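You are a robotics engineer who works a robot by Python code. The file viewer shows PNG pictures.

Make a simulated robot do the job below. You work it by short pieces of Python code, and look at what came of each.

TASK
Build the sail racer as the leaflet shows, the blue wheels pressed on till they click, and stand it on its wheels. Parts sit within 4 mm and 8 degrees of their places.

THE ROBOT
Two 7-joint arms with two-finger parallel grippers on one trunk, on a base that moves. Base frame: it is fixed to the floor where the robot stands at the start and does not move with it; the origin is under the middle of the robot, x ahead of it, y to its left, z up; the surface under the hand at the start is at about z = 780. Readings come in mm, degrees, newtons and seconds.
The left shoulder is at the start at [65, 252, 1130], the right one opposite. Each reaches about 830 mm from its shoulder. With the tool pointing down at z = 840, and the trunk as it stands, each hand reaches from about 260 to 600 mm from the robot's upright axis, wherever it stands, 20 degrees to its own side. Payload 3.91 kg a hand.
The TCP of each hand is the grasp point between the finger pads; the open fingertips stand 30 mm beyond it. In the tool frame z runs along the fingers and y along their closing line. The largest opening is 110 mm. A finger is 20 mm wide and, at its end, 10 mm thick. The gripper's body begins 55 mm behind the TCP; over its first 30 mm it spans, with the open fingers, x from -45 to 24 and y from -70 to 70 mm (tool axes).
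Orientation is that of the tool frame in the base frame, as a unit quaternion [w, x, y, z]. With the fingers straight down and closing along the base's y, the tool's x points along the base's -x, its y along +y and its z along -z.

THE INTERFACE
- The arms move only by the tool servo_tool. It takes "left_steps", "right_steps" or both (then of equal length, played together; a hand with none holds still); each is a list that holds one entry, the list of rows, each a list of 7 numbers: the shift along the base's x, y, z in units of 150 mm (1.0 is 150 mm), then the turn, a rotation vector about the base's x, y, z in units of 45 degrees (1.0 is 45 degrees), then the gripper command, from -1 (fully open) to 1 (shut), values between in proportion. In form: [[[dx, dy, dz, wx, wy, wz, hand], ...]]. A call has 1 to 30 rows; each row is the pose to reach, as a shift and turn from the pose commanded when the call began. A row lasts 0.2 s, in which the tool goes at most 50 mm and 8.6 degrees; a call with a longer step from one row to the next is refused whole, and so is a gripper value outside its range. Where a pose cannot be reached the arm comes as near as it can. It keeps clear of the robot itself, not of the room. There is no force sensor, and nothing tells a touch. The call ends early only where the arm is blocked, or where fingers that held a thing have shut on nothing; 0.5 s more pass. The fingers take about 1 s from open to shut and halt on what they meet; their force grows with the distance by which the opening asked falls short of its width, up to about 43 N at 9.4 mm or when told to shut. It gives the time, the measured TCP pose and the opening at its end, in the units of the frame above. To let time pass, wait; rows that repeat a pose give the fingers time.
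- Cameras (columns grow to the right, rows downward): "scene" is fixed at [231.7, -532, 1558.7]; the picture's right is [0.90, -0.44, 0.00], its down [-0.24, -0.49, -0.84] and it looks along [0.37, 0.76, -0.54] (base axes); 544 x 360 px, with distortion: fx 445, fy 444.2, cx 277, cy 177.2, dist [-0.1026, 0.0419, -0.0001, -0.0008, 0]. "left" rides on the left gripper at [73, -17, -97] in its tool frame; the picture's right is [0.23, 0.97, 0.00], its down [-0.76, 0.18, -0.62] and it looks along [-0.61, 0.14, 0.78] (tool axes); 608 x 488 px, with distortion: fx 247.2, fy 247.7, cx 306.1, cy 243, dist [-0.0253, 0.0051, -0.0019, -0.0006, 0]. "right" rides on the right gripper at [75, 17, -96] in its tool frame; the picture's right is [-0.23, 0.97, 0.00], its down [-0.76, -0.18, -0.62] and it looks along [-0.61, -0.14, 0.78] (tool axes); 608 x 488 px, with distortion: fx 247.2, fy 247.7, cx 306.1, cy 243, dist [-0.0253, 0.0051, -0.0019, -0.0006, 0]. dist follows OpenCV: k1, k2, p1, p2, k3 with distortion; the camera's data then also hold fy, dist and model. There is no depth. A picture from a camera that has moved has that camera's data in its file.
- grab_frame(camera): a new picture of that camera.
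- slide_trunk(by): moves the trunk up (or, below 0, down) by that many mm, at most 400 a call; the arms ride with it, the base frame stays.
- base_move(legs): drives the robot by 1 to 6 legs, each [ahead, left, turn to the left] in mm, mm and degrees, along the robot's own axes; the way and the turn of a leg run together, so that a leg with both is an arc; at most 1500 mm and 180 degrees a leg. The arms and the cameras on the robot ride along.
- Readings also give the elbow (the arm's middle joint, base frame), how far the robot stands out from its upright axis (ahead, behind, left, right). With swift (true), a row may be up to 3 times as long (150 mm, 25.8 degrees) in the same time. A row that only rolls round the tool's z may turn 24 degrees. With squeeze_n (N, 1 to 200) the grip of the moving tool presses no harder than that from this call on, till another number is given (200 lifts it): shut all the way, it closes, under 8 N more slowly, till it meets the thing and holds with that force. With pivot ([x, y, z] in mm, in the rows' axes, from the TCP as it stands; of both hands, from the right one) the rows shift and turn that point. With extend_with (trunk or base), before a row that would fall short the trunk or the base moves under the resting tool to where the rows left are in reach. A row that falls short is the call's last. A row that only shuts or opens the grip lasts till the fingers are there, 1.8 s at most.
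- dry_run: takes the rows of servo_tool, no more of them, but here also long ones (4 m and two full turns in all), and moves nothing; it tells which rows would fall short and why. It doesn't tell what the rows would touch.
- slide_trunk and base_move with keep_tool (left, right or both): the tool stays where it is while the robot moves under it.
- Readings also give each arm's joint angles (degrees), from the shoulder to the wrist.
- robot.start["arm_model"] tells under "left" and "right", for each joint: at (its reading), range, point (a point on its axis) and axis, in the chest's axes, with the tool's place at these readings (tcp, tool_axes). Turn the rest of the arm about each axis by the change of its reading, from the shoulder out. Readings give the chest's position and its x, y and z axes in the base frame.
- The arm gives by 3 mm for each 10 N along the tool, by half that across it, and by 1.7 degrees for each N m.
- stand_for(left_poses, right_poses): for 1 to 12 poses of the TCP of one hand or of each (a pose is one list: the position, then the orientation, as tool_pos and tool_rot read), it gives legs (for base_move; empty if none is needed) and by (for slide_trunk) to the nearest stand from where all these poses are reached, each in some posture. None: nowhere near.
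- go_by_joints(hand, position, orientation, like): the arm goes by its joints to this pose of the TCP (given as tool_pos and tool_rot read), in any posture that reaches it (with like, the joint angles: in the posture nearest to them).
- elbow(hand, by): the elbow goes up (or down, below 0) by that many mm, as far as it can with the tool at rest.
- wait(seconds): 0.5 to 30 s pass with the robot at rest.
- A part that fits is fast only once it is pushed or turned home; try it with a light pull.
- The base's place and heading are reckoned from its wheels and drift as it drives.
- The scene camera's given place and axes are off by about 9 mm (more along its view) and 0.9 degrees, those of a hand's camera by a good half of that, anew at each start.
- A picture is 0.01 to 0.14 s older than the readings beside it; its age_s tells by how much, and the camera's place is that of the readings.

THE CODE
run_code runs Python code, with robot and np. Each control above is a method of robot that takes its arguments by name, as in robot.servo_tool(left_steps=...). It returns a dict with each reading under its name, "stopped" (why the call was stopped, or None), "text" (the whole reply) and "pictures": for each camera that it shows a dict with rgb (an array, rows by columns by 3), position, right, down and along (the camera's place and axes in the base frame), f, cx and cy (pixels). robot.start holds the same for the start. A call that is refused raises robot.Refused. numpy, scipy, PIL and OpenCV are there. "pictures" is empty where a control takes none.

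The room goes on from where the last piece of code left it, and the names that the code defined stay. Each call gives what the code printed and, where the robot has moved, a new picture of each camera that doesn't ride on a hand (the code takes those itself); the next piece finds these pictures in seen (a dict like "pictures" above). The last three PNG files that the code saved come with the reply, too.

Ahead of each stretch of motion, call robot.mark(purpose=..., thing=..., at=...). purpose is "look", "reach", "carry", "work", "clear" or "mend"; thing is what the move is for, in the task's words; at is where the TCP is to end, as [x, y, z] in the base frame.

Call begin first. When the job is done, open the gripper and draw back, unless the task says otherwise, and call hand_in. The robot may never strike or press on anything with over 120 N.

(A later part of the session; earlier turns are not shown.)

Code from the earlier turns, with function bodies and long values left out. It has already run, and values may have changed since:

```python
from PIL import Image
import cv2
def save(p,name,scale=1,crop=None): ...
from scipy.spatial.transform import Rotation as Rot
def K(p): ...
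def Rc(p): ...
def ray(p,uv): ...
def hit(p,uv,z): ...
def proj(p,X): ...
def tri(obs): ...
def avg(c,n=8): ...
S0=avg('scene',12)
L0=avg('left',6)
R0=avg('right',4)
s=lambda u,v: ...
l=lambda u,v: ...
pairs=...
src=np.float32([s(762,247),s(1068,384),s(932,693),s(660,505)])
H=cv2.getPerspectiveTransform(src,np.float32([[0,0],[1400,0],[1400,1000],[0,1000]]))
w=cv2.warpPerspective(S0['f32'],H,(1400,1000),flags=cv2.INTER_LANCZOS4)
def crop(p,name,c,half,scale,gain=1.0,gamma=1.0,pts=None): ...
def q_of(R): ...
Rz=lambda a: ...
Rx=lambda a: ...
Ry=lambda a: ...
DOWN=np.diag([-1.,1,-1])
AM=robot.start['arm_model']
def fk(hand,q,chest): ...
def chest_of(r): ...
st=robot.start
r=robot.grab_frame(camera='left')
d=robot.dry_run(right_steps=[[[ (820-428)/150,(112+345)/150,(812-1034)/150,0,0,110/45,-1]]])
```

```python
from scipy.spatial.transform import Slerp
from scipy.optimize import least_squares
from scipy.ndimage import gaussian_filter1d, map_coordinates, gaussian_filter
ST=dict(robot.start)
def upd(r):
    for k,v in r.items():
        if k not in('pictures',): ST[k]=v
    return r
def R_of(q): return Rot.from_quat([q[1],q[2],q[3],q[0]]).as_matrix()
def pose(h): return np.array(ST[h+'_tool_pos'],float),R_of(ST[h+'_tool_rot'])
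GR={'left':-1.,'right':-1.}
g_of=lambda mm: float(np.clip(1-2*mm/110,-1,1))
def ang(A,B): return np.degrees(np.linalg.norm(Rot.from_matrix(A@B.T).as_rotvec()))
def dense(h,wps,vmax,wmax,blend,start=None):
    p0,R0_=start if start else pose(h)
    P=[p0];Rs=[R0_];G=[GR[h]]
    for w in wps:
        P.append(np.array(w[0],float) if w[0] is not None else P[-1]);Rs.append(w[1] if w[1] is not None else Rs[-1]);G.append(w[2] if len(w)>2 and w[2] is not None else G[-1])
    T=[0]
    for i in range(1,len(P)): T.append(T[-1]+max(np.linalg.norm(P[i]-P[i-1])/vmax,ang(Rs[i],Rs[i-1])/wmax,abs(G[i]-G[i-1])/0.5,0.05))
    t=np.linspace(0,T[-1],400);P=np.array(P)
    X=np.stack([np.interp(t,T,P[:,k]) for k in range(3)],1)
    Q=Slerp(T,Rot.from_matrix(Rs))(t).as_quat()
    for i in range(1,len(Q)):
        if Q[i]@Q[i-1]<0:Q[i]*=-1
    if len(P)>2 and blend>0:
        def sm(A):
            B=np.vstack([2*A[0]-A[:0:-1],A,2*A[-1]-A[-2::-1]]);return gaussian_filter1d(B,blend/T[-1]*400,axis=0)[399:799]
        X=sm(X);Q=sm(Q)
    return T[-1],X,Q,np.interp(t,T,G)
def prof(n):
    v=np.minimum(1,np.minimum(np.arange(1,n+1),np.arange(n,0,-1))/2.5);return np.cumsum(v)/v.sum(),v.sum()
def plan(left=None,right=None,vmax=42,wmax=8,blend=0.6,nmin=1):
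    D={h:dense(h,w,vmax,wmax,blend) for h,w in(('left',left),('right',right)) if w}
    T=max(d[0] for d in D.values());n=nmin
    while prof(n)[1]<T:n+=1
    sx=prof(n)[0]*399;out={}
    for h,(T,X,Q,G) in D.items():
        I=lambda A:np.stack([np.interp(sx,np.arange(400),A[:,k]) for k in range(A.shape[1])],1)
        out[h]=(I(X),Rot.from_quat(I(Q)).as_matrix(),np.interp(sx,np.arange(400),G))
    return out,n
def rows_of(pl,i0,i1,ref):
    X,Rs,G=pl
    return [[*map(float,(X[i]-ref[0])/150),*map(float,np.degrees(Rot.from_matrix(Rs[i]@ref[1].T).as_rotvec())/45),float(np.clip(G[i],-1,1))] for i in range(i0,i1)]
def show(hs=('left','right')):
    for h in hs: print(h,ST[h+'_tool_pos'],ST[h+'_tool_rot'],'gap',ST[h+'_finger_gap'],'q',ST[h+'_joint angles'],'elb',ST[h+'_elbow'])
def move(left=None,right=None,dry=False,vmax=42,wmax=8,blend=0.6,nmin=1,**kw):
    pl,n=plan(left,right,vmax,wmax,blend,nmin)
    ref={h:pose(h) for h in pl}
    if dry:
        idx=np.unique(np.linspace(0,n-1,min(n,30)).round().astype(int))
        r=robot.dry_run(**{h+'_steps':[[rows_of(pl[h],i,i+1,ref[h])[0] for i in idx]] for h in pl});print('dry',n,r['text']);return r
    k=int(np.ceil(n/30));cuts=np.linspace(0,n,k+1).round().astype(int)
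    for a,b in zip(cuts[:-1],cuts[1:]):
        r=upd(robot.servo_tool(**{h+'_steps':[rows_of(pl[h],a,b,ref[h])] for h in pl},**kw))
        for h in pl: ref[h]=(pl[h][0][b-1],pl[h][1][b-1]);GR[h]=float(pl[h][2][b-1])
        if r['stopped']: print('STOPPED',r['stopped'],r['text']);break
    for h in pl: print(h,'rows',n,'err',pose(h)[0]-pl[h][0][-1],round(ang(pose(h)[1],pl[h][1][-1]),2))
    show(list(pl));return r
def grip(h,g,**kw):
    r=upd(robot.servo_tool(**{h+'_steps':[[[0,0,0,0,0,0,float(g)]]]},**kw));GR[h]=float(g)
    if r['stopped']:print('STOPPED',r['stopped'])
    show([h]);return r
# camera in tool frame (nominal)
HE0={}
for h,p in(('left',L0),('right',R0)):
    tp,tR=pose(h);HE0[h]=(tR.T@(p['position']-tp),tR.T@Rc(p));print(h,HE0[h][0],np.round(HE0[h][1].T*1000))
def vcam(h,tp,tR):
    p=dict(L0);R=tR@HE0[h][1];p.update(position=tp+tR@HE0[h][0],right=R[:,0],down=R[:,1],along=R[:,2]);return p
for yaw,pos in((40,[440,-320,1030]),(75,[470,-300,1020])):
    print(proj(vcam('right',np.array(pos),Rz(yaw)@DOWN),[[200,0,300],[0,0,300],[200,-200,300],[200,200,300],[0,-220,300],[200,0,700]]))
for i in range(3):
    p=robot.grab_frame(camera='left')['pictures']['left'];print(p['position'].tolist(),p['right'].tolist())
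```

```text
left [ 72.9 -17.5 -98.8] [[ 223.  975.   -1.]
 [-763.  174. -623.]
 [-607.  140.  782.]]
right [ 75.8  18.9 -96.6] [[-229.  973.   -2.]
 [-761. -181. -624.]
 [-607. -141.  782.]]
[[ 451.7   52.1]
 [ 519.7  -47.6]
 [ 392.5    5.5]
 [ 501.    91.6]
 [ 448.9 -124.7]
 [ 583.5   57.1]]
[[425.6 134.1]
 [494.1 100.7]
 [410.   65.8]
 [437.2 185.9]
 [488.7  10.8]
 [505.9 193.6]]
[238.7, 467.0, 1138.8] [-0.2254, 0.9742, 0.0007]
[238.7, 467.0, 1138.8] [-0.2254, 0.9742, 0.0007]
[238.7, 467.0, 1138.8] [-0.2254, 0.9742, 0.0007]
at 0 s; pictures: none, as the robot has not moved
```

```python
def meas(h): return np.array(ST[h+'_tool_pos'],float),R_of(ST[h+'_tool_rot'])
CMD={h:meas(h) for h in('left','right')}
def pose(h): return CMD[h]
def move(left=None,right=None,dry=False,vmax=42,wmax=8,blend=0.6,nmin=1,**kw):
    pl,n=plan(left,right,vmax,wmax,blend,nmin)
    if dry:
        idx=np.unique(np.linspace(0,n-1,min(n,30)).round().astype(int))
        r=robot.dry_run(**{h+'_steps':[[rows_of(pl[h],i,i+1,CMD[h])[0] for i in idx]] for h in pl});print('dry',n,r['text']);return r
    k=int(np.ceil(n/30));cuts=np.linspace(0,n,k+1).round().astype(int)
    for a,b in zip(cuts[:-1],cuts[1:]):
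        r=upd(robot.servo_tool(**{h+'_steps':[rows_of(pl[h],a,b,CMD[h])] for h in pl},**kw))
        for h in pl: CMD[h]=(pl[h][0][b-1],pl[h][1][b-1]);GR[h]=float(pl[h][2][b-1])
        if r['stopped']: print('STOPPED',r['stopped'],r['text']);break
    for h in pl: print(h,'rows',n,'cmd',CMD[h][0],'meas-cmd',meas(h)[0]-CMD[h][0],np.degrees(Rot.from_matrix(meas(h)[1]@CMD[h][1].T).as_rotvec()))
    show(list(pl));return r
PICS={}
def snap(h,name,n=5):
    p=avg(h,n);p['hand']=h;p['st']={k:v for k,v in ST.items() if k not in('arm_model','text','pictures')};p['cmd']=dict(CMD);PICS[name]=p
    if h!='scene':
        tR=Rc(p)@HE0[h][1].T;tp=p['position']-tR@HEn[h];p['tcp']=(tp,tR)
        print(name,'camtcp-cmd',tp-CMD[h][0],np.round(np.degrees(Rot.from_matrix(tR@CMD[h][1].T).as_rotvec())*100),'fk-cmd',fk(h,ST[h+'_joint angles'],chest_of(ST))[0]-CMD[h][0])
    return p
HEn={'left':np.array([73,-17,-97.]),'right':np.array([75,17,-96.])}
L0=snap('left','L0');R0=snap('right','R0')
robot.mark(purpose='reach',thing='green body',at=[480,-290,1020])
r=move(right=[([480,-290,1020],Rz(75)@DOWN)])
print(r['text'])
R1=snap('right','R1');save(R1,'r.png',2)
L1=snap('left','L1')
```

```text
L0 camtcp-cmd [ 0.1 -0.5  1.8] [ 0.  0. -0.] fk-cmd [ 0.7 -0.8  0.9]
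R0 camtcp-cmd [-0.8  1.9  0.6] [ 0. -0. -0.] fk-cmd [0.7 1.6 1.4]
right rows 11 cmd [ 480. -290. 1020.] meas-cmd [0.4 0.6 0.3] [0.3 0.4 0.2]
right [480.4, -289.4, 1020.3] [-0.001, -0.61, 0.792, 0.004] gap 110.1 q [123.2, 56.3, -83.5, 108.0, 97.1, -99.8, -22.7] elb [271.8, -512.1, 1153.9]
time_s: 2.6
left_tool_pos: [311.7, 484.7, 1039.9]
left_tool_rot: [0.0, -0.001, 1.0, 0.0]
left_finger_gap: 110.2
left_joint angles: [52.3, 124.1, -28.0, 124.4, 116.6, -74.4, 15.1]
left_elbow: [15.4, 535.8, 1302.4]
right_tool_pos: [480.4, -289.4, 1020.3]
right_tool_rot: [-0.001, -0.61, 0.792, 0.004]
right_finger_gap: 110.1
right_joint angles: [123.2, 56.3, -83.5, 108.0, 97.1, -99.8, -22.7]
right_elbow: [271.8, -512.1, 1153.9]
right joints allow a turn about the tool's z of: [190.0, -150.0]
trunk travel left (down, up): [-394.0, 120.0]
robot x, y, heading: [3.2, -3.4, -0.2]
stands out: [551.0, 293.0, 610.0, 582.0]
chest position: [48.3, 1.0, 1140.2]
chest axes: [[0.8882, 0.0, -0.4594], [0.0, 1.0, -0.0001], [0.4594, 0.0001, 0.8882]]
R1 camtcp-cmd [-1.7 -1.5  0.6] [ 7. 26. 22.] fk-cmd [0.6 0.9 1.3]
L1 camtcp-cmd [ 0.2 -0.4  1.8] [-0.  1. -0.] fk-cmd [ 0.4 -0.2  0.5]
at 3 s; pictures: scene, r.png
```

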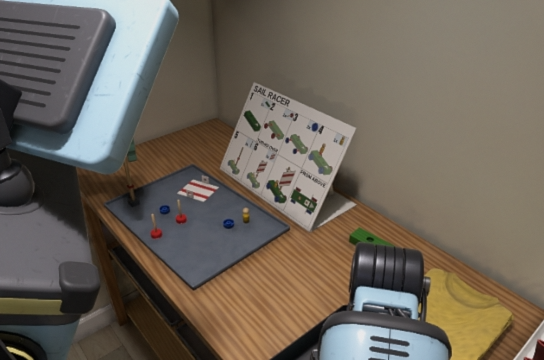

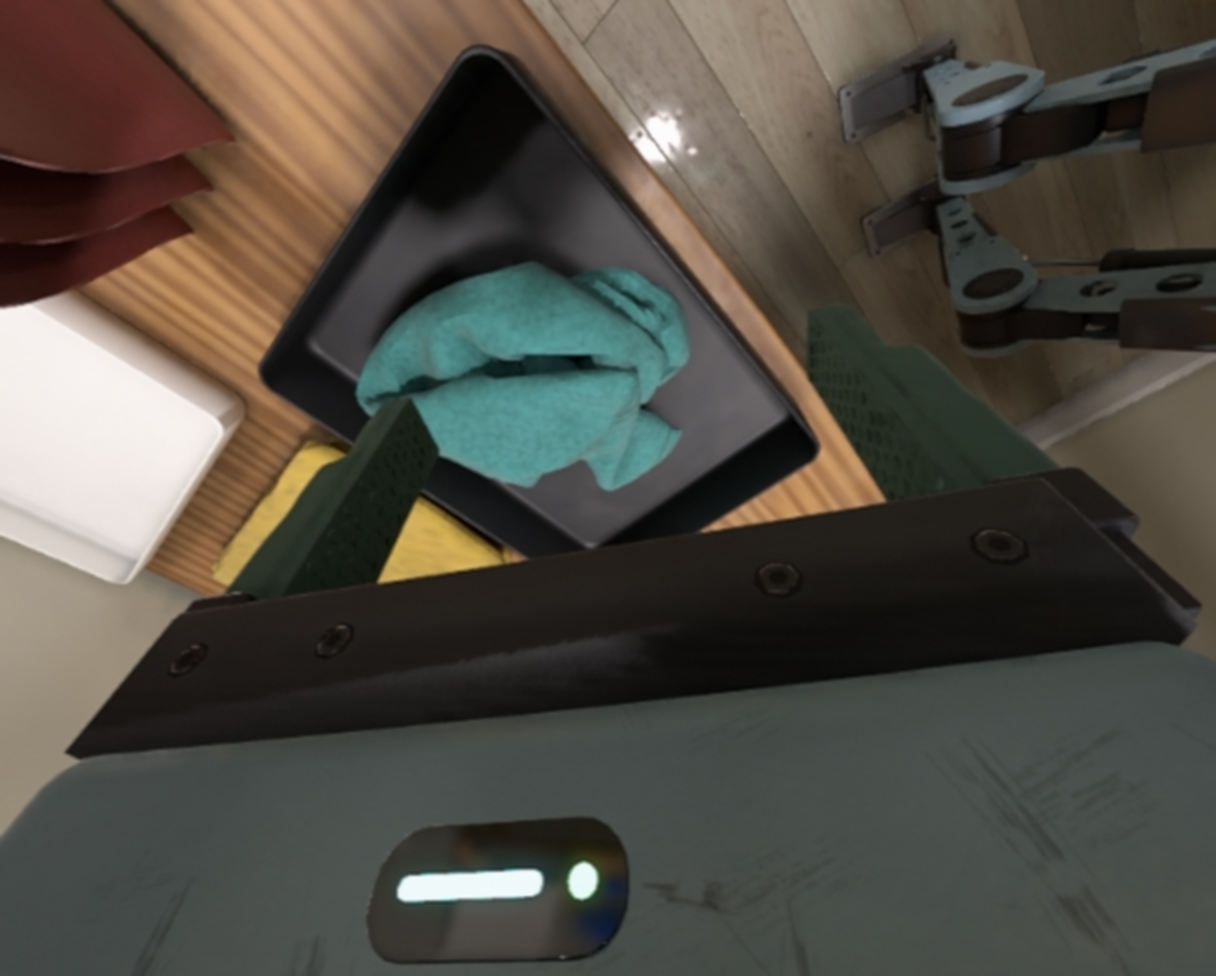

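```python
TH=15.6;U=np.array([np.cos(np.radians(TH)),np.sin(np.radians(TH)),0]);V=np.array([-U[1],U[0],0]);Z=np.array([0,0,1.])
uv=lambda X:np.array([np.dot(X,U),np.dot(X,V),X[2]])
xy=lambda u,v,z:u*U+v*V+z*Z
print('toes',hit(R1,l(842,115),10),hit(R1,l(866,235),10))
for z in (350,400,450,500): print('knee',z,hit(R1,l(943,150),z),hit(R1,l(962,330),z))
for z in (600,700,750): print('thigh',z,hit(R1,l(1200,110),z),hit(R1,l(1200,325),z))
print('wall',uv(hit(L0,l(1216,262),780)),uv(hit(L0,l(968,636),780)),uv(hit(L0,l(850,70),0)))
def vert_hit(p,px,xy_):
    d=ray(p,px);o=p['position'];t=np.dot(np.array(xy_)-o[:2],d[:2])/np.dot(d[:2],d[:2]);return o+t*d
for zb in (800,810):
    b=hit(L0,l(746,264),zb);print('mast',b,vert_hit(L0,l(812,358),b[:2]),vert_hit(L0,l(761,290),b[:2]))
print('bin corner',tri([(R0,l(1102,90)),(R1,l(818,450))]),tri([(R0,l(572,365)),(R1,l(478,46))]))
print('edge',[uv(hit(R1,l(*a),780)) for a in [(523,0),(885,500)]])
print('leaflet top',[uv(hit(S0,s(*a),z)) for a in [(762,247),(1068,384)] for z in (1000,1050,1080)])
```

```text
toes [  81.  -138.4   10. ] [80.9 86.7 10. ]
knee 350 [  82.1 -107.6  350. ] [ 79.9 165.7 350. ]
knee 400 [ 105.6 -124.1  400. ] [103.6 131.4 400. ]
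knee 450 [ 129.2 -140.5  450. ] [127.3  97.1 450. ]
knee 500 [ 152.7 -156.9  500. ] [151.   62.9 500. ]
thigh 600 [  -0.9 -117.   600. ] [-38.3 113.2 600. ]
thigh 700 [  85.1 -164.   700. ] [ 54.9  21.6 700. ]
thigh 750 [ 128.  -187.5  750. ] [101.5 -24.1 750. ]
wall [461.7 803.2 780. ] [899.9 806.  780. ] [335.6 811.5   0. ]
mast [303.  570.8 800. ] [305.  569.5 941.2] [304.9 569.6 848.9]
mast [301.1 567.8 810. ] [303.  566.5 947.1] [302.9 566.6 857.5]
bin corner (array([403.9, -88.5, 808.1]), [array([-9.9, -0.2]), array([1. , 5.2])]) (array([ 489.5, -396.6,  808.4]), [array([-6.1,  0.8]), array([ 4.5, 11.1])])
edge [array([ 334.4, -521.9,  780. ]), array([347.5, -88.3, 780. ])]
leaflet top [array([ 997.3,  587.5, 1000. ]), array([ 915.3,  483.5, 1050. ]), array([ 866. ,  421.1, 1080. ]), array([ 988.7,  120.3, 1000. ]), array([ 907.4,   58.1, 1050. ]), array([ 858.6,   20.8, 1080. ])]
at 3 s; pictures: none, as the robot has not moved
```

```python
robot.mark(purpose='reach',thing='green body',at=[float(a) for a in xy(644,-160,1020)])
r=upd(robot.base_move(legs=[[127,90,22.2]]));print(r['text'])
for h in CMD: CMD[h]=meas(h)
R2=snap('right','R2');save(R2,'r.png',2)
L2=snap('left','L2');save(L2,'l.png',2)
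S2=snap('scene','S2');save(S2,'s.png',2.5)
```

```text
time_s: 8.6
left_tool_pos: [224.6, 662.4, 1040.7]
left_tool_rot: [-0.001, -0.176, 0.984, 0.0]
left_finger_gap: 110.2
left_joint angles: [52.3, 124.1, -28.0, 124.4, 116.6, -74.4, 15.1]
left_elbow: [-71.5, 610.0, 1303.3]
right_tool_pos: [648.7, -6.1, 1020.3]
right_tool_rot: [0.001, 0.739, -0.674, -0.002]
right_finger_gap: 110.1
right_joint angles: [123.2, 56.4, -83.6, 108.1, 97.1, -99.7, -22.5]
right_elbow: [534.5, -287.7, 1154.4]
trunk travel left (down, up): [-394.0, 120.0]
robot x, y, heading: [98.4, 97.6, 20.3]
stands out: [550.0, 293.0, 610.0, 583.0]
chest position: [144.0, 117.6, 1139.6]
chest axes: [[0.8338, 0.3064, -0.4593], [-0.3449, 0.9386, 0.0], [0.4311, 0.1584, 0.8883]]
stopped in leg 1: the robot was blocked (the scanner: something stands in the base's way); the commanded pose is now the measured one
R2 camtcp-cmd [ 1.6 -0.8  0.9] [ 4. -2.  5.] fk-cmd [ 0.9  0.1 -0.2]
L2 camtcp-cmd [ 1.4  2.  -0.4] [ -0. -16.  13.] fk-cmd [ 0.2 -0.1 -0.7]
at 9 s; pictures: scene, r.png, l.png, s.png
```

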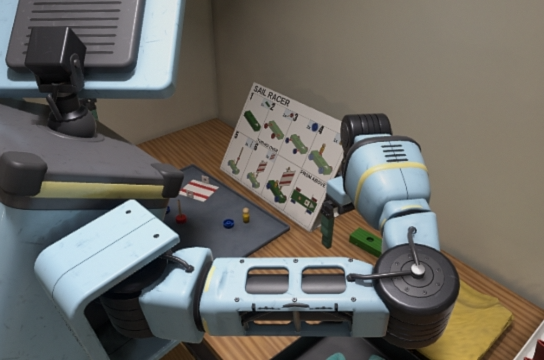

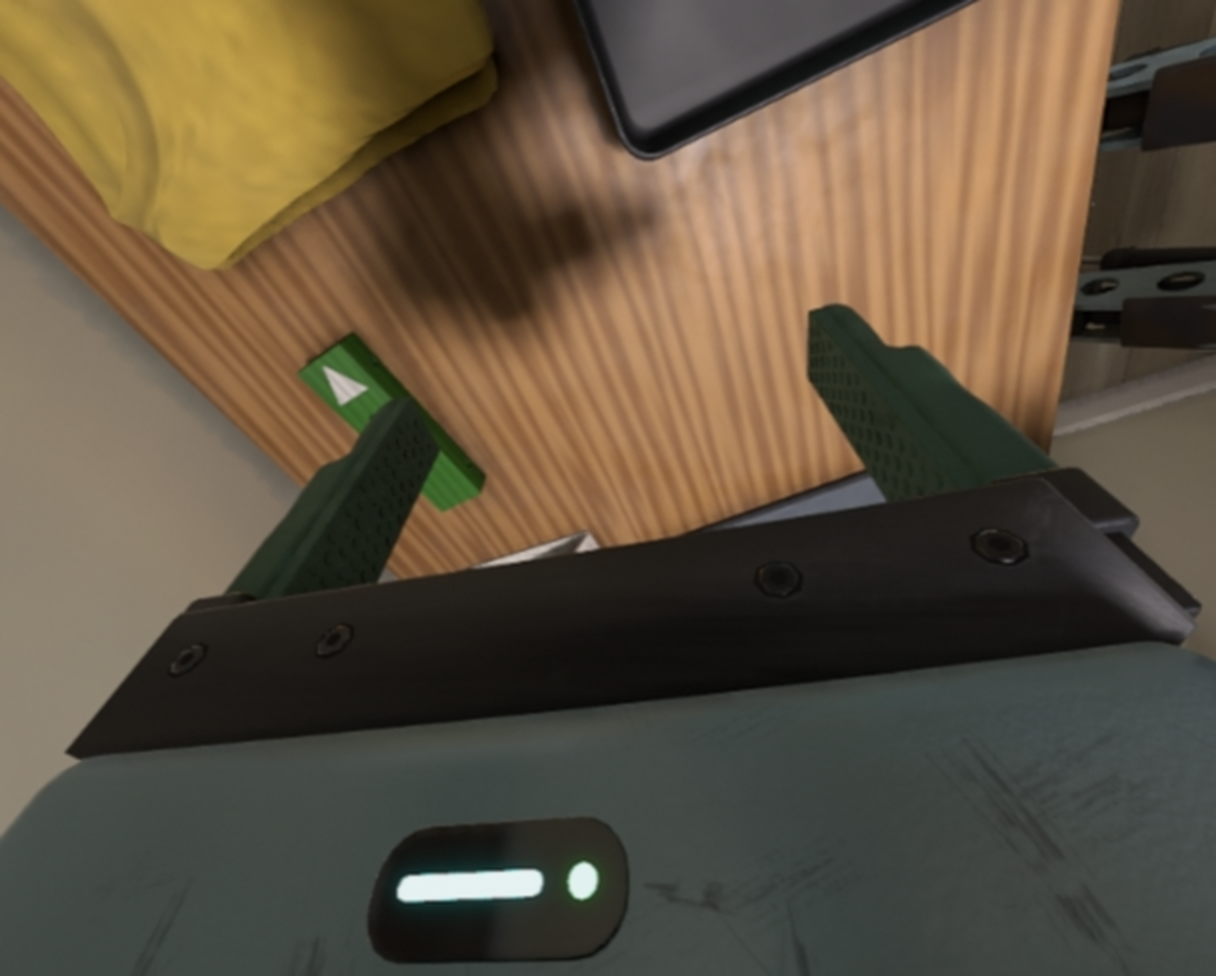

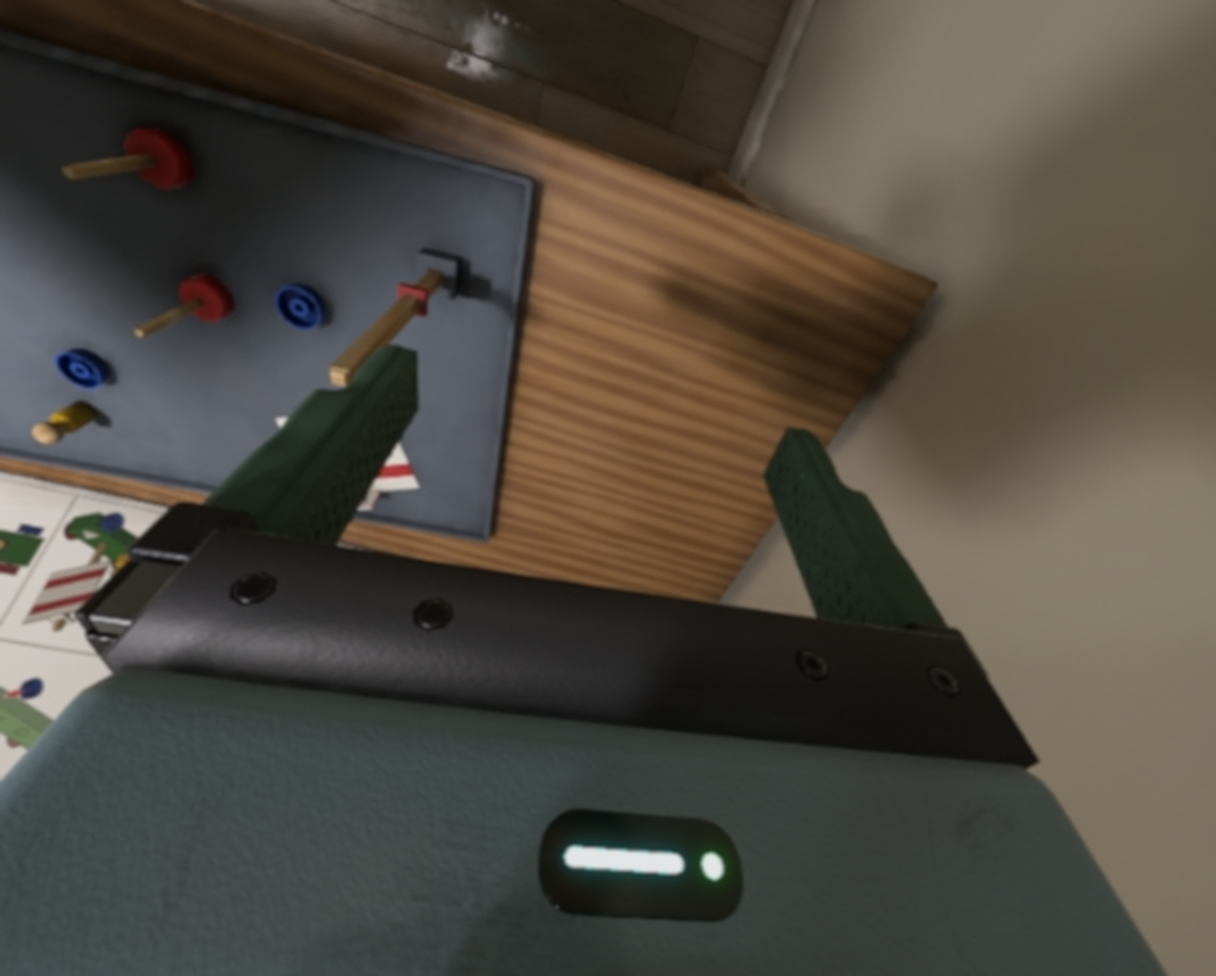

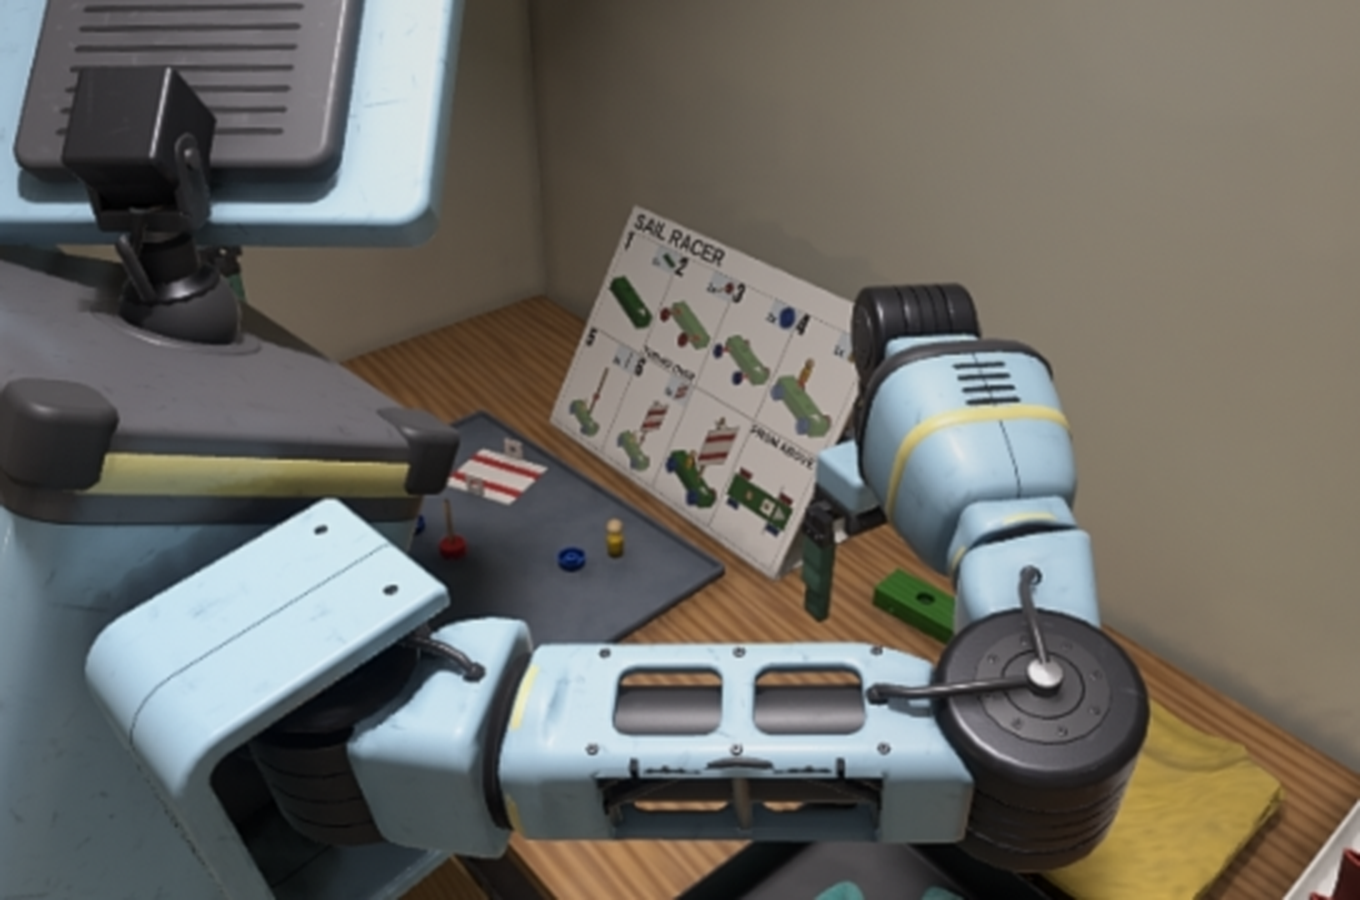

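```python
L2=snap('left','L2',12)
crop(L2,'a.png',(95,140),(85,85),8,1.8)
crop(R2,'b.png',(197,211),(55,55),10,1.6)
crop(L2,'c.png',(40,305),(42,75),8,1.2)
for k,a in {'fl':(299,374),'fr':(344,345),'rr':(481,491),'rl':(441,511)}.items(): print(k,hit(R2,l(*a),804))
for k,(a,b) in {'tip1':((463,277),(68,173)),'tip2':((510,408),(140,332)),'blue1':((609,345),(298,307)),'blue2':((423,465),(80,370)),'head':((408,528),(47,433)),'masttop':((812,358),(340,378)),'tray':((840,130),(537,178)),'sailD':((713,491),(418,488)),'sailB':((580,461),(276,417))}.items():
    print(k,*tri([(L0,l(*a)),(L2,l(*b))]))
move(right=[([815,105,900],Rz(110)@DOWN),([815,105,815],None)],dry=True)
```

```text
L2 camtcp-cmd [ 1.4  2.  -0.4] [ -0. -16.  13.] fk-cmd [ 0.2 -0.1 -0.7]
a.png px = (10,55)+uv/8
b.png px = (142,156)+uv/10
c.png px = (-2,230)+uv/8
fl [873.5  36.3 804. ]
fr [832.8  21.3 804. ]
rr [780.4 154.3 804. ]
rl [820.5 170.5 804. ]
tip1 [341.  402.5 840.9] [array([0.8, 2.1]), array([-0.9, -2.7])]
tip2 [422.2 436.8 837.3] [array([0.2, 0.9]), array([-0.1, -1. ])]
blue1 [385.4 498.7 781.8] [array([0.2, 1.1]), array([-0.1, -1.2])]
blue2 [536.6 359.5 776.6] [array([0.3, 1.1]), array([-0.1, -1.4])]
head [596.9 351.2 798.8] [array([0.2, 0.8]), array([ 0.1, -0.9])]
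masttop [309.8 574.6 935.4] [array([0.6, 3.5]), array([-0.1, -3.5])]
tray [223.5 605.4 773.8] [array([0. , 0.7]), array([ 0. , -0.7])]
sailD [508.8 628.9 771.4] [array([0.1, 0.7]), array([ 0.1, -0.7])]
sailB [505.6 498.2 766.9] [array([0.1, 0.5]), array([ 0. , -0.5])]
dry 10 every row is in reach
at 9 s; pictures: scene, a.png, b.png, c.png
```

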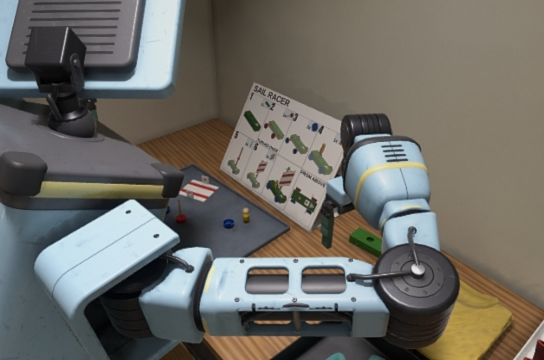

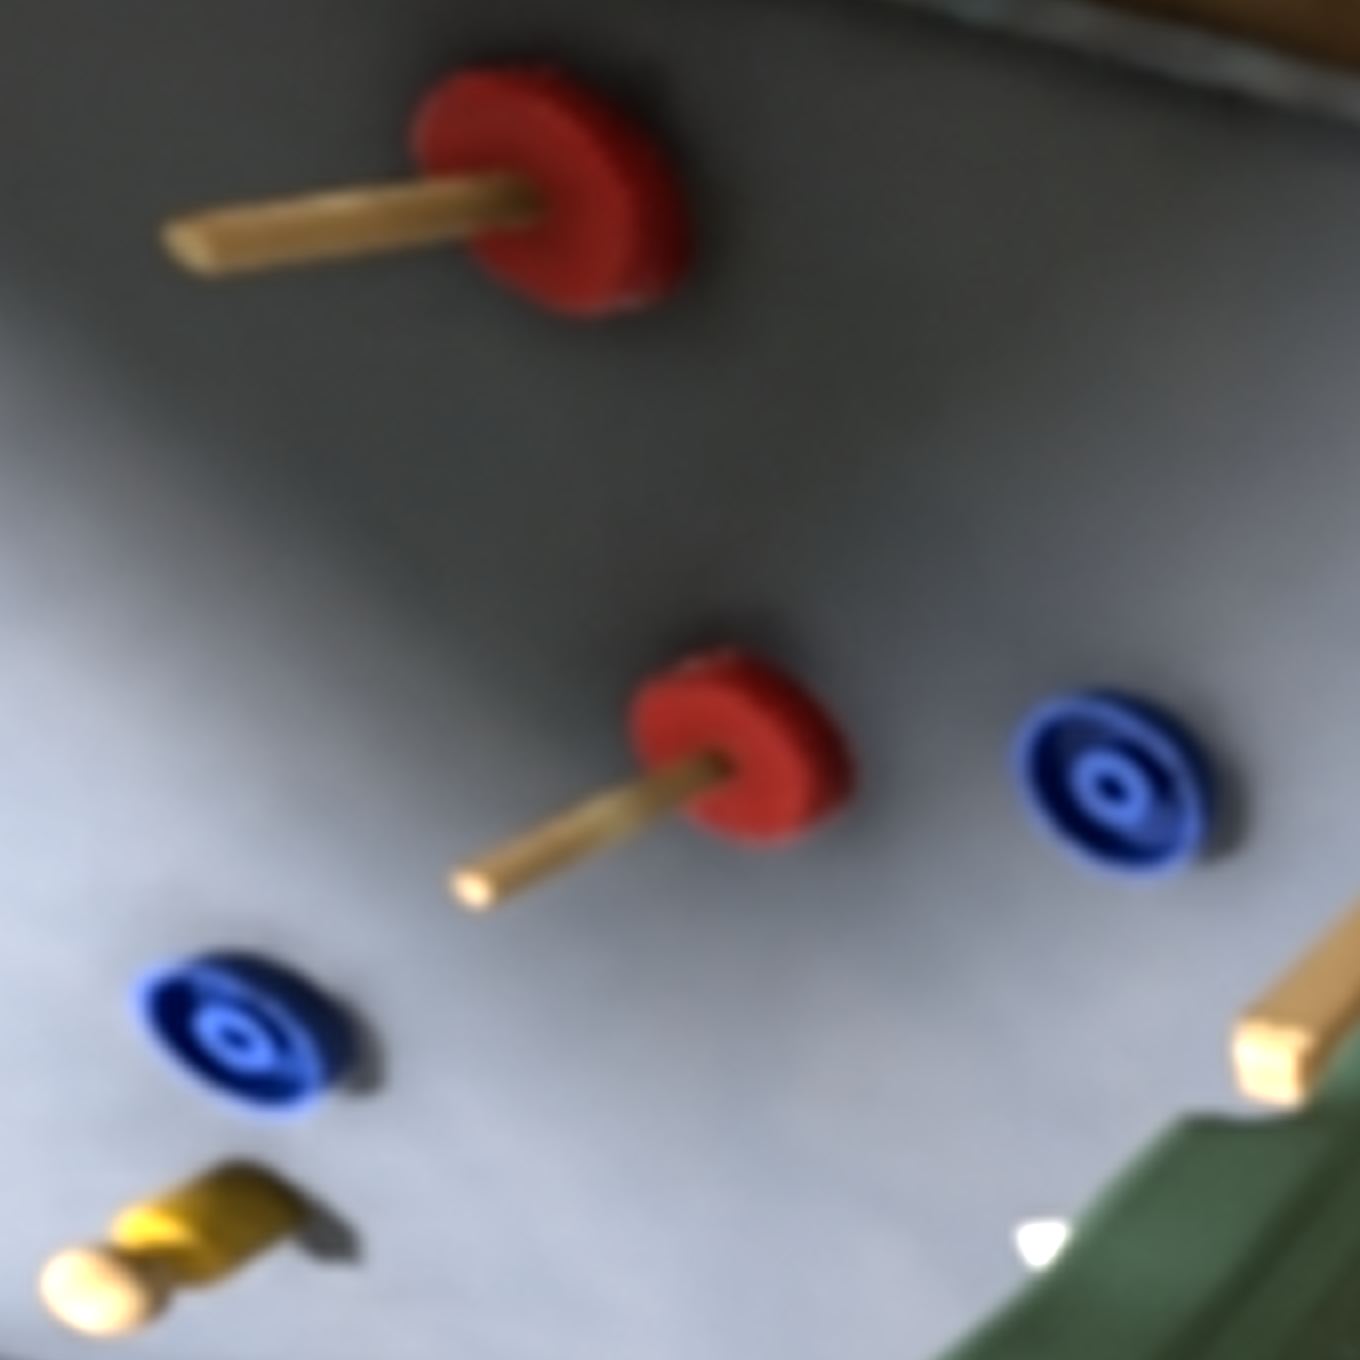

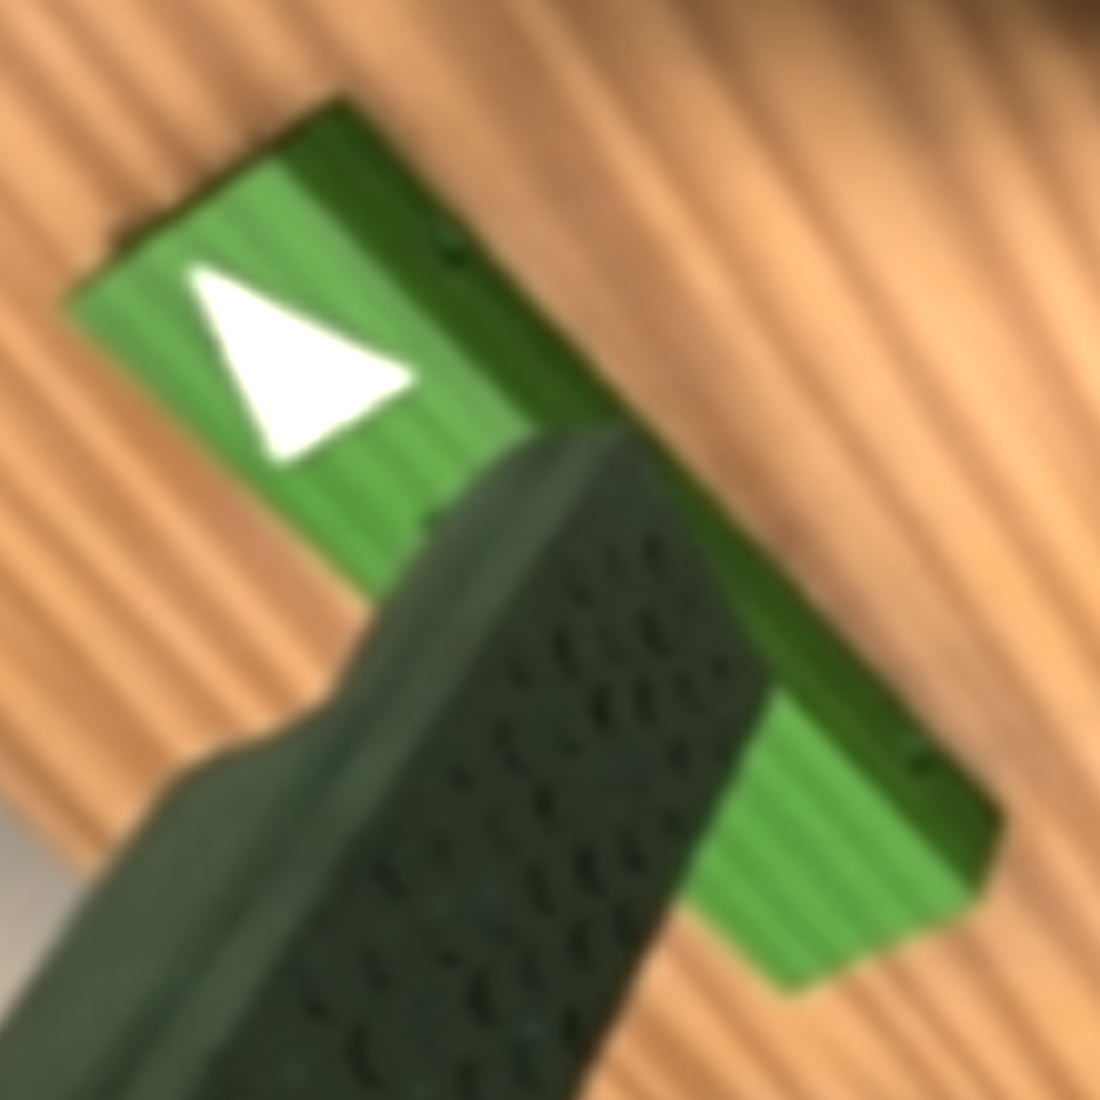

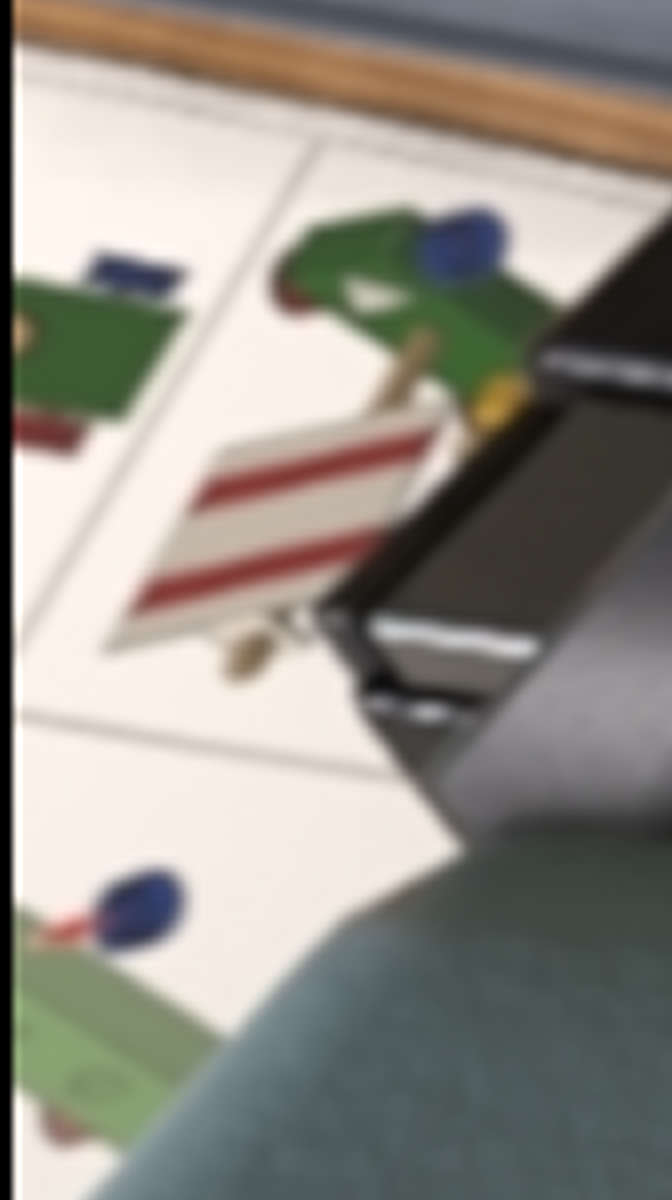

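```python
S2=snap('scene','S2',24)
def stretch(p,c,half,scale,lo,hi):
    a=p['f32'][int(c[1])-half:int(c[1])+half+1,max(0,int(c[0])-half):int(c[0])+half+1]
    a=cv2.resize(a,(scale*(2*half+1),scale*(2*half+1)),interpolation=cv2.INTER_CUBIC)
    return np.clip((a-lo)/(hi-lo)*255,0,255).astype(np.uint8)
Image.fromarray(np.hstack([stretch(S2,(314,127),9,24,10,110),stretch(L2,(56,261),9,24,30,170),stretch(L2,(16,344),9,24,30,170)])).save('a.png')
print(S2['f32'][121:134,309:320,2])
```

```text
[[145.6 142.2 142.2 140.2 133.  141.5 154.3 157.6 157.6 155.7 155. ]
 [143.5 144.1 147.  148.8 144.  139.4 124.8 140.4 155.6 157.4 156.3]
 [144.  145.8 149.4 141.3 113.2  88.4  69.9  86.6 117.5 147.  150.5]
 [146.1 149.  145.7 111.   71.5  57.3  56.8  65.5  93.5 141.6 138.8]
 [141.4 152.2 139.   89.   63.1  64.9  70.8  71.   88.9 137.1 142.9]
 [114.  147.7 133.5  80.2  67.7  70.9  78.6  72.9  86.7 131.9 144. ]
 [ 77.2 116.8 128.7  80.4  70.5  72.5  77.7  70.5  85.6 134.7 146.5]
 [ 81.8 145.2 136.5  81.3  68.4  68.   67.   66.3  91.8 138.5 123.5]
 [131.2 150.  134.2  80.   65.8  62.1  57.   70.7 113.9 137.8  90.8]
 [154.1 153.2 142.4  97.5  69.1  64.7  72.1 102.4 137.5 103.8  56.7]
 [155.2 157.1 157.3 138.4 115.6 112.5 121.6 141.  137.2  99.8  50.4]
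 [153.5 154.9 157.7 159.2 157.7 155.9 150.1 144.3 138.3 142.   93.6]
 [153.3 154.3 154.9 156.5 158.  159.3 155.6 137.8 149.7 155.4 105.2]]
at 9 s; pictures: a.png
```

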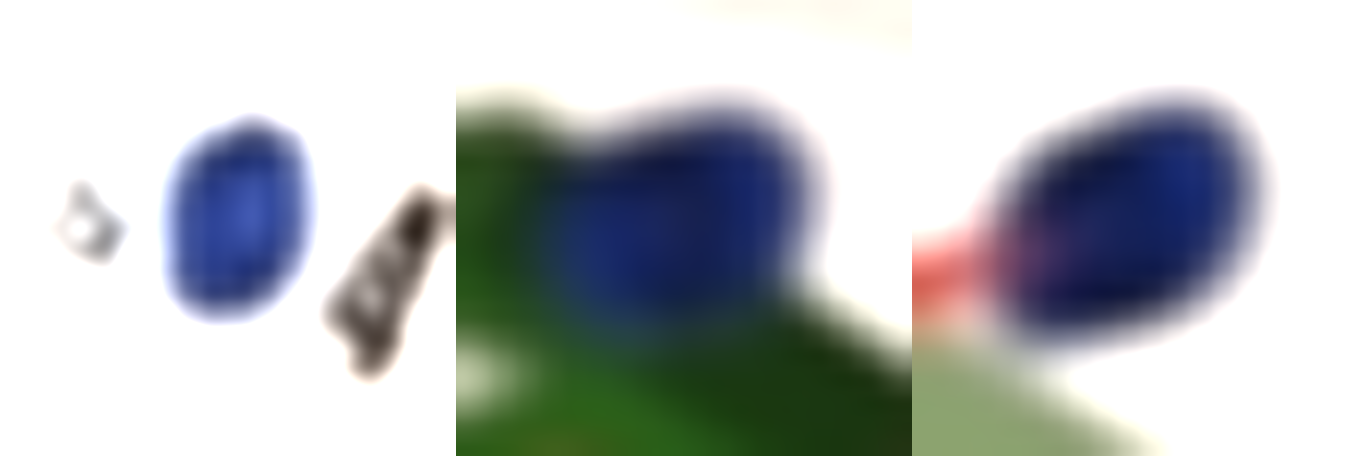

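```python
def ik(h,p,R,q0=None,chest=None):
    chest=chest or chest_of(ST);q0=np.array(ST[h+'_joint angles'] if q0 is None else q0,float);rg=np.array(AM[h]['range'])
    def f(q):
        a,b,pts,_=fk(h,q,chest);m=np.minimum(q-rg[:,0],rg[:,1]-q)
        return np.r_[a-p,np.degrees(Rot.from_matrix(b@R.T).as_rotvec())*3,(q-q0)*np.array([.01,.01,.01,.01,.003,.003,.003]),0.05*np.maximum(0,15-m)]
    r=least_squares(f,np.clip(q0,rg[:,0]+.1,rg[:,1]-.1),bounds=(rg[:,0],rg[:,1]),max_nfev=40)
    return r.x,np.linalg.norm(r.fun[:6])
def ikpath(h,poses,q0=None,start=None,names=None):
    p0,R0_=start or CMD[h];q=q0
    for i,(p,R) in enumerate(poses):
        n=int(max(2,ang(R,R0_)/20,np.linalg.norm(p-p0)/80));sl=Slerp([0,1],Rot.from_matrix([R0_,R]));w=0
        for t in np.linspace(0,1,n+1)[1:]:
            q,e=ik(h,p0+(p-p0)*t,sl(t).as_matrix(),q);w=max(w,e)
        pts=fk(h,q,chest_of(ST))[2]
        print(h,names[i] if names else i,'turn',round(ang(R,R0_)),np.round(q),'err',round(w,1),'elb',np.round(uv(pts[3])),'wr',np.round(uv(pts[5])));p0,R0_=p,R
    return q
def frame(x=None,y=None,z=None):
    n=lambda a:np.array(a,float)/np.linalg.norm(a)
    z=n(z)
    if x is not None: x=n(x-np.dot(x,z)*z);y=np.cross(z,x)
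    else: y=n(y-np.dot(y,z)*z);x=np.cross(y,z)
    return np.array([x,y,z]).T
def mul(A,B): return A[0]+A[1]@np.array(B[0],float),A[1]@B[1]
def inv(A): return -A[1].T@A[0],A[1].T
sd=lambda a:np.sin(np.radians(a));cd=lambda a:np.cos(np.radians(a))
GRc=(np.array([10,0,24.]),frame(x=np.array([1,0,0]),z=[0,0,-1]))
t=52;Rl=frame(y=np.array([0,0,1]),z=[sd(t),-cd(t),0]);GLc=(np.array([-50,-6,0])-30*Rl[:,2],Rl)
def carpose(u,v,z,yaw,phi,pitch=0): return xy(u,v,z),Rz(TH-90+yaw)@Ry(pitch)@Rx(phi)
a=68
def pick_pose(P,hd): 
    R=frame(x=Z,z=sd(a)*(cd(hd)*U+sd(hd)*V)-cd(a)*Z);return np.array(P)-24*R[:,2],R
def ins_pose(xc,psi=0):
    R=Ry(psi)@frame(x=np.array([0,-1,0]),z=[0,cd(a),-sd(a)]);return np.array([xc,21+45,-5])-24*R[:,2],R
for yaw,phi in((20,55),(40,55),(40,70)):
    C=carpose(540,180,1030,yaw,phi);print(yaw,phi)
    ikpath('left',[mul(C,GLc)])
    ikpath('right',[(np.array([825,95,815.]),Rz(111)@DOWN),mul(C,GRc),pick_pose(xy(433,298,812),75),mul(C,ins_pose(-52,15)),pick_pose(xy(515,310,812),75),mul(C,ins_pose(52,15))],names=['pick','ho','ax1','ins','ax2','ins'])
```

```text
20 55
left 0 turn 131 [-44. 116.  69. 119. 151. -48. 150.] err 0.0 elb [ 311.  626. 1175.] wr [ 533.  415. 1136.]
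right pick turn 16 [106.  18. -92.  37.  88. -78. -72.] err 0.0 elb [ 533. -224. 1068.] wr [ 820. -130. 1005.]
right ho turn 57 [ 125.    6.  -91.  128.   43. -101.   14.] err 0.0 elb [ 538. -153. 1176.] wr [ 379.  111. 1153.]
right ax1 turn 124 [ 108.   -3. -129.  112.  -22.  -50.  -68.] err 0.0 elb [ 528. -109. 1058.] wr [382. 106. 892.]
right ins turn 160 [ 170.  -23. -137.  125.   10.  -77. -172.] err 57.9 elb [ 395.  -13. 1355.] wr [ 413.  100. 1068.]
right ax2 turn 160 [ 115.   -4. -132.  100.  -29.  -38.  -52.] err 21.5 elb [ 532. -102. 1097.] wr [464. 118. 892.]
right ins turn 160 [ 170.  -14. -147.  135.    2.  -81. -172.] err 46.3 elb [ 414.  -64. 1369.] wr [ 432.   18. 1072.]
40 55
left 0 turn 148 [-13. 117.  35. 136. 152. -18. 160.] err 0.0 elb [ 271.  626. 1240.] wr [ 453.  399. 1136.]
right pick turn 16 [106.  18. -92.  37.  88. -78. -72.] err 0.0 elb [ 533. -224. 1068.] wr [ 820. -130. 1005.]
right ho turn 64 [117.  18. -85. 133.  39. -84.  -9.] err 0.0 elb [ 539. -221. 1128.] wr [ 412.   60. 1153.]
right ax1 turn 111 [  96.    5. -117.  112.  -17.  -44.  -89.] err 0.0 elb [ 513. -154.  995.] wr [382. 106. 892.]
right ins turn 165 [ 170.  -12. -141.  127.  -18.  -63. -172.] err 39.2 elb [ 413.  -69. 1371.] wr [ 447.   63. 1094.]
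right ax2 turn 165 [ 115.   -4. -132.  100.  -29.  -38.  -52.] err 0.7 elb [ 532. -102. 1097.] wr [464. 118. 892.]
right ins turn 165 [ 170.    5. -147.  126.  -32.  -46. -172.] err 28.5 elb [ 430. -170. 1380.] wr [ 507.   -6. 1130.]
40 70
left 0 turn 140 [ -0. 127.  23. 142. 149.  -6. 157.] err 0.0 elb [ 269.  595. 1303.] wr [ 430.  380. 1152.]
right pick turn 16 [106.  18. -92.  37.  88. -78. -72.] err 0.0 elb [ 533. -224. 1068.] wr [ 820. -130. 1005.]
right ho turn 77 [109.  19. -90. 138.  14. -85.  -6.] err 0.0 elb [ 535. -230. 1085.] wr [ 392.   43. 1103.]
right ax1 turn 107 [  94.    6. -116.  112.  -16.  -44.  -92.] err 0.0 elb [ 509. -159.  985.] wr [382. 106. 892.]
right ins turn 172 [ 170.  -23. -145.  130.  -13.  -89. -172.] err 32.2 elb [ 397.  -14. 1354.] wr [ 423.   56. 1054.]
right ax2 turn 172 [ 115.   -4. -132.  100.  -29.  -38.  -52.] err 0.0 elb [ 532. -102. 1097.] wr [464. 118. 892.]
right ins turn 172 [ 170.  -11. -147.  133.  -11.  -82. -172.] err 46.9 elb [ 417.  -79. 1372.] wr [ 444.   18. 1081.]
at 9 s; pictures: none, as the robot has not moved
```

```python
for u,v,z,yaw,phi in((590,100,1020,30,60),(590,60,1020,20,70),(600,120,1000,35,75)):
    C=carpose(u,v,z,yaw,phi);print(u,v,z,yaw,phi)
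    B1=carpose(502,377,0,-37,90);B1=(xy(502,377,816)-B1[1]@np.array([-52,0,-5]),B1[1])
    B2=carpose(502,377,0,9,90);B2=(xy(605,207,816)-B2[1]@np.array([52,0,-5]),B2[1])
    ikpath('left',[mul(C,GLc),mul(B1,GLc),mul(B2,GLc)])
    via=(mul(C,GRc)[0]-80*mul(C,GRc)[1][:,2],mul(C,GRc)[1])
    ikpath('right',[(np.array([825,95,815.]),Rz(111)@DOWN),mul(C,GRc),pick_pose(xy(433,298,812),80),via,mul(C,ins_pose(-52,15)),via,pick_pose(xy(515,310,812),75),via,mul(C,ins_pose(52,15))],names=['pick','ho','ax1','via','ins','via','ax2','via','ins'])
    move(left=[mul(C,GLc)],dry=True)
```

```text
590 100 1020 30 60
left 0 turn 137 [-35. 133.  57. 121. 150. -21. 158.] err 0.0 elb [ 374.  570. 1231.] wr [ 534.  326. 1132.]
left 1 turn 73 [-55. 128.  44.  86. 152. -75.  52.] err 0.0 elb [ 371.  592. 1137.] wr [601. 517. 945.]
left 2 turn 46 [-60. 122.  53. 100. 156. -34.  83.] err 0.0 elb [ 341.  613. 1121.] wr [557. 478. 945.]
right pick turn 16 [106.  18. -92.  37.  88. -78. -72.] err 0.0 elb [ 533. -224. 1068.] wr [ 820. -130. 1005.]
right ho turn 64 [113.  31. -87. 138.  29. -84.  -7.] err 0.0 elb [ 518. -298. 1109.] wr [ 434.   -1. 1127.]
right ax1 turn 119 [  93.    8. -114.  111.  -15.  -36.  -96.] err 0.0 elb [ 508. -171.  984.] wr [398. 103. 892.]
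right via turn 119 [ 111.   28.  -70.  144.   45. -101.  -11.] err 30.6 elb [ 524. -282. 1107.] wr [ 397.  -12. 1188.]
right ins turn 96 [ 92.  26. -73. 134.   4. -68.  73.] err 13.4 elb [ 503. -272. 1006.] wr [ 444.   16. 1101.]
right via turn 96 [ 111.   28.  -70.  144.   45. -101.  -11.] err 28.3 elb [ 524. -281. 1106.] wr [ 397.  -12. 1188.]
right ax2 turn 116 [  87.   10. -102.  100.   -3.  -28. -113.] err 17.6 elb [ 495. -181.  959.] wr [464. 118. 892.]
right via turn 116 [ 111.   28.  -70.  144.   45. -101.  -11.] err 28.3 elb [ 524. -281. 1105.] wr [ 397.  -12. 1188.]
right ins turn 96 [ 93.  46. -70. 134.  11. -49.  73.] err 14.7 elb [ 460. -374. 1036.] wr [ 496.  -74. 1101.]
dry 19 every row is in reach
590 60 1020 20 70
left 0 turn 123 [-40. 139.  65. 116. 139. -26. 158.] err 0.0 elb [ 406.  543. 1221.] wr [ 555.  285. 1142.]
left 1 turn 60 [-55. 128.  44.  86. 152. -75.  52.] err 0.0 elb [ 371.  592. 1137.] wr [601. 517. 945.]
left 2 turn 46 [-60. 122.  53. 100. 156. -34.  83.] err 0.0 elb [ 341.  613. 1121.] wr [557. 478. 945.]
right pick turn 16 [106.  18. -92.  37.  88. -78. -72.] err 0.0 elb [ 533. -224. 1068.] wr [ 820. -130. 1005.]
right ho turn 71 [107.  33. -90. 144.  11. -97.  -1.] err 1.8 elb [ 511. -306. 1079.] wr [ 406.  -16. 1093.]
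right ax1 turn 122 [  93.    8. -113.  111.  -14.  -36.  -97.] err 0.0 elb [ 507. -172.  981.] wr [398. 103. 892.]
right via turn 122 [  51.  -14.  -48.  144.  -40. -114.  -81.] err 59.7 elb [343. -60. 847.] wr [ 359.   32. 1141.]
right ins turn 96 [ 61.  18. -53. 139. -15. -67.  48.] err 49.7 elb [ 410. -237.  872.] wr [ 420.   -1. 1071.]
right via turn 96 [ 135.   16. -100.  144.   43. -110.   26.] err 59.7 elb [ 526. -213. 1226.] wr [ 359.   32. 1141.]
right ax2 turn 119 [  98.    7. -113.  100.  -15.  -29.  -89.] err 34.0 elb [ 518. -163. 1007.] wr [464. 118. 892.]
right via turn 119 [  51.  -14.  -48.  144.  -39. -115.  -80.] err 59.7 elb [346. -63. 848.] wr [ 359.   32. 1141.]
right ins turn 96 [ 58.  38. -40. 142.  -0. -53.  52.] err 58.1 elb [ 383. -349.  906.] wr [ 456.  -99. 1071.]
dry 17 every row is in reach
600 120 1000 35 75
left 0 turn 134 [-20. 140.  38. 129. 146.  -2. 157.] err 0.0 elb [ 364.  542. 1295.] wr [ 499.  322. 1125.]
left 1 turn 73 [-55. 128.  44.  86. 152. -75.  52.] err 0.0 elb [ 371.  592. 1137.] wr [601. 517. 945.]
left 2 turn 46 [-60. 122.  53. 100. 156. -34.  83.] err 0.0 elb [ 341.  613. 1121.] wr [557. 478. 945.]
right pick turn 16 [106.  18. -92.  37.  88. -78. -72.] err 0.0 elb [ 533. -224. 1068.] wr [ 820. -130. 1005.]
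right ho turn 80 [103.  33. -93. 137.   0. -74.  -6.] err 0.0 elb [ 506. -307. 1057.] wr [ 436.   -7. 1055.]
right ax1 turn 111 [  92.    9. -112.  111.  -13.  -35.  -99.] err 0.0 elb [ 504. -175.  976.] wr [398. 103. 892.]
right via turn 111 [103.  34. -93. 144.   0. -81.  -6.] err 42.5 elb [ 503. -315. 1057.] wr [ 404.  -23. 1066.]
right ins turn 96 [ 95.  29. -88. 131. -26. -55.  92.] err 19.0 elb [ 500. -289. 1015.] wr [ 449.   15. 1035.]
right via turn 96 [102.  34. -92. 144.   0. -81.  -7.] err 42.5 elb [ 502. -315. 1054.] wr [ 404.  -23. 1066.]
right ax2 turn 108 [  94.    8. -109.  100.  -11.  -29.  -97.] err 1.3 elb [ 511. -171.  990.] wr [464. 118. 892.]
right via turn 108 [102.  34. -92. 144.   0. -81.  -7.] err 42.5 elb [ 502. -315. 1054.] wr [ 404.  -23. 1066.]
right ins turn 96 [ 97.  46. -86. 129. -30. -38. 104.] err 17.0 elb [ 461. -375. 1044.] wr [ 509.  -70. 1035.]
dry 19 every row is in reach
at 9 s; pictures: scene
```

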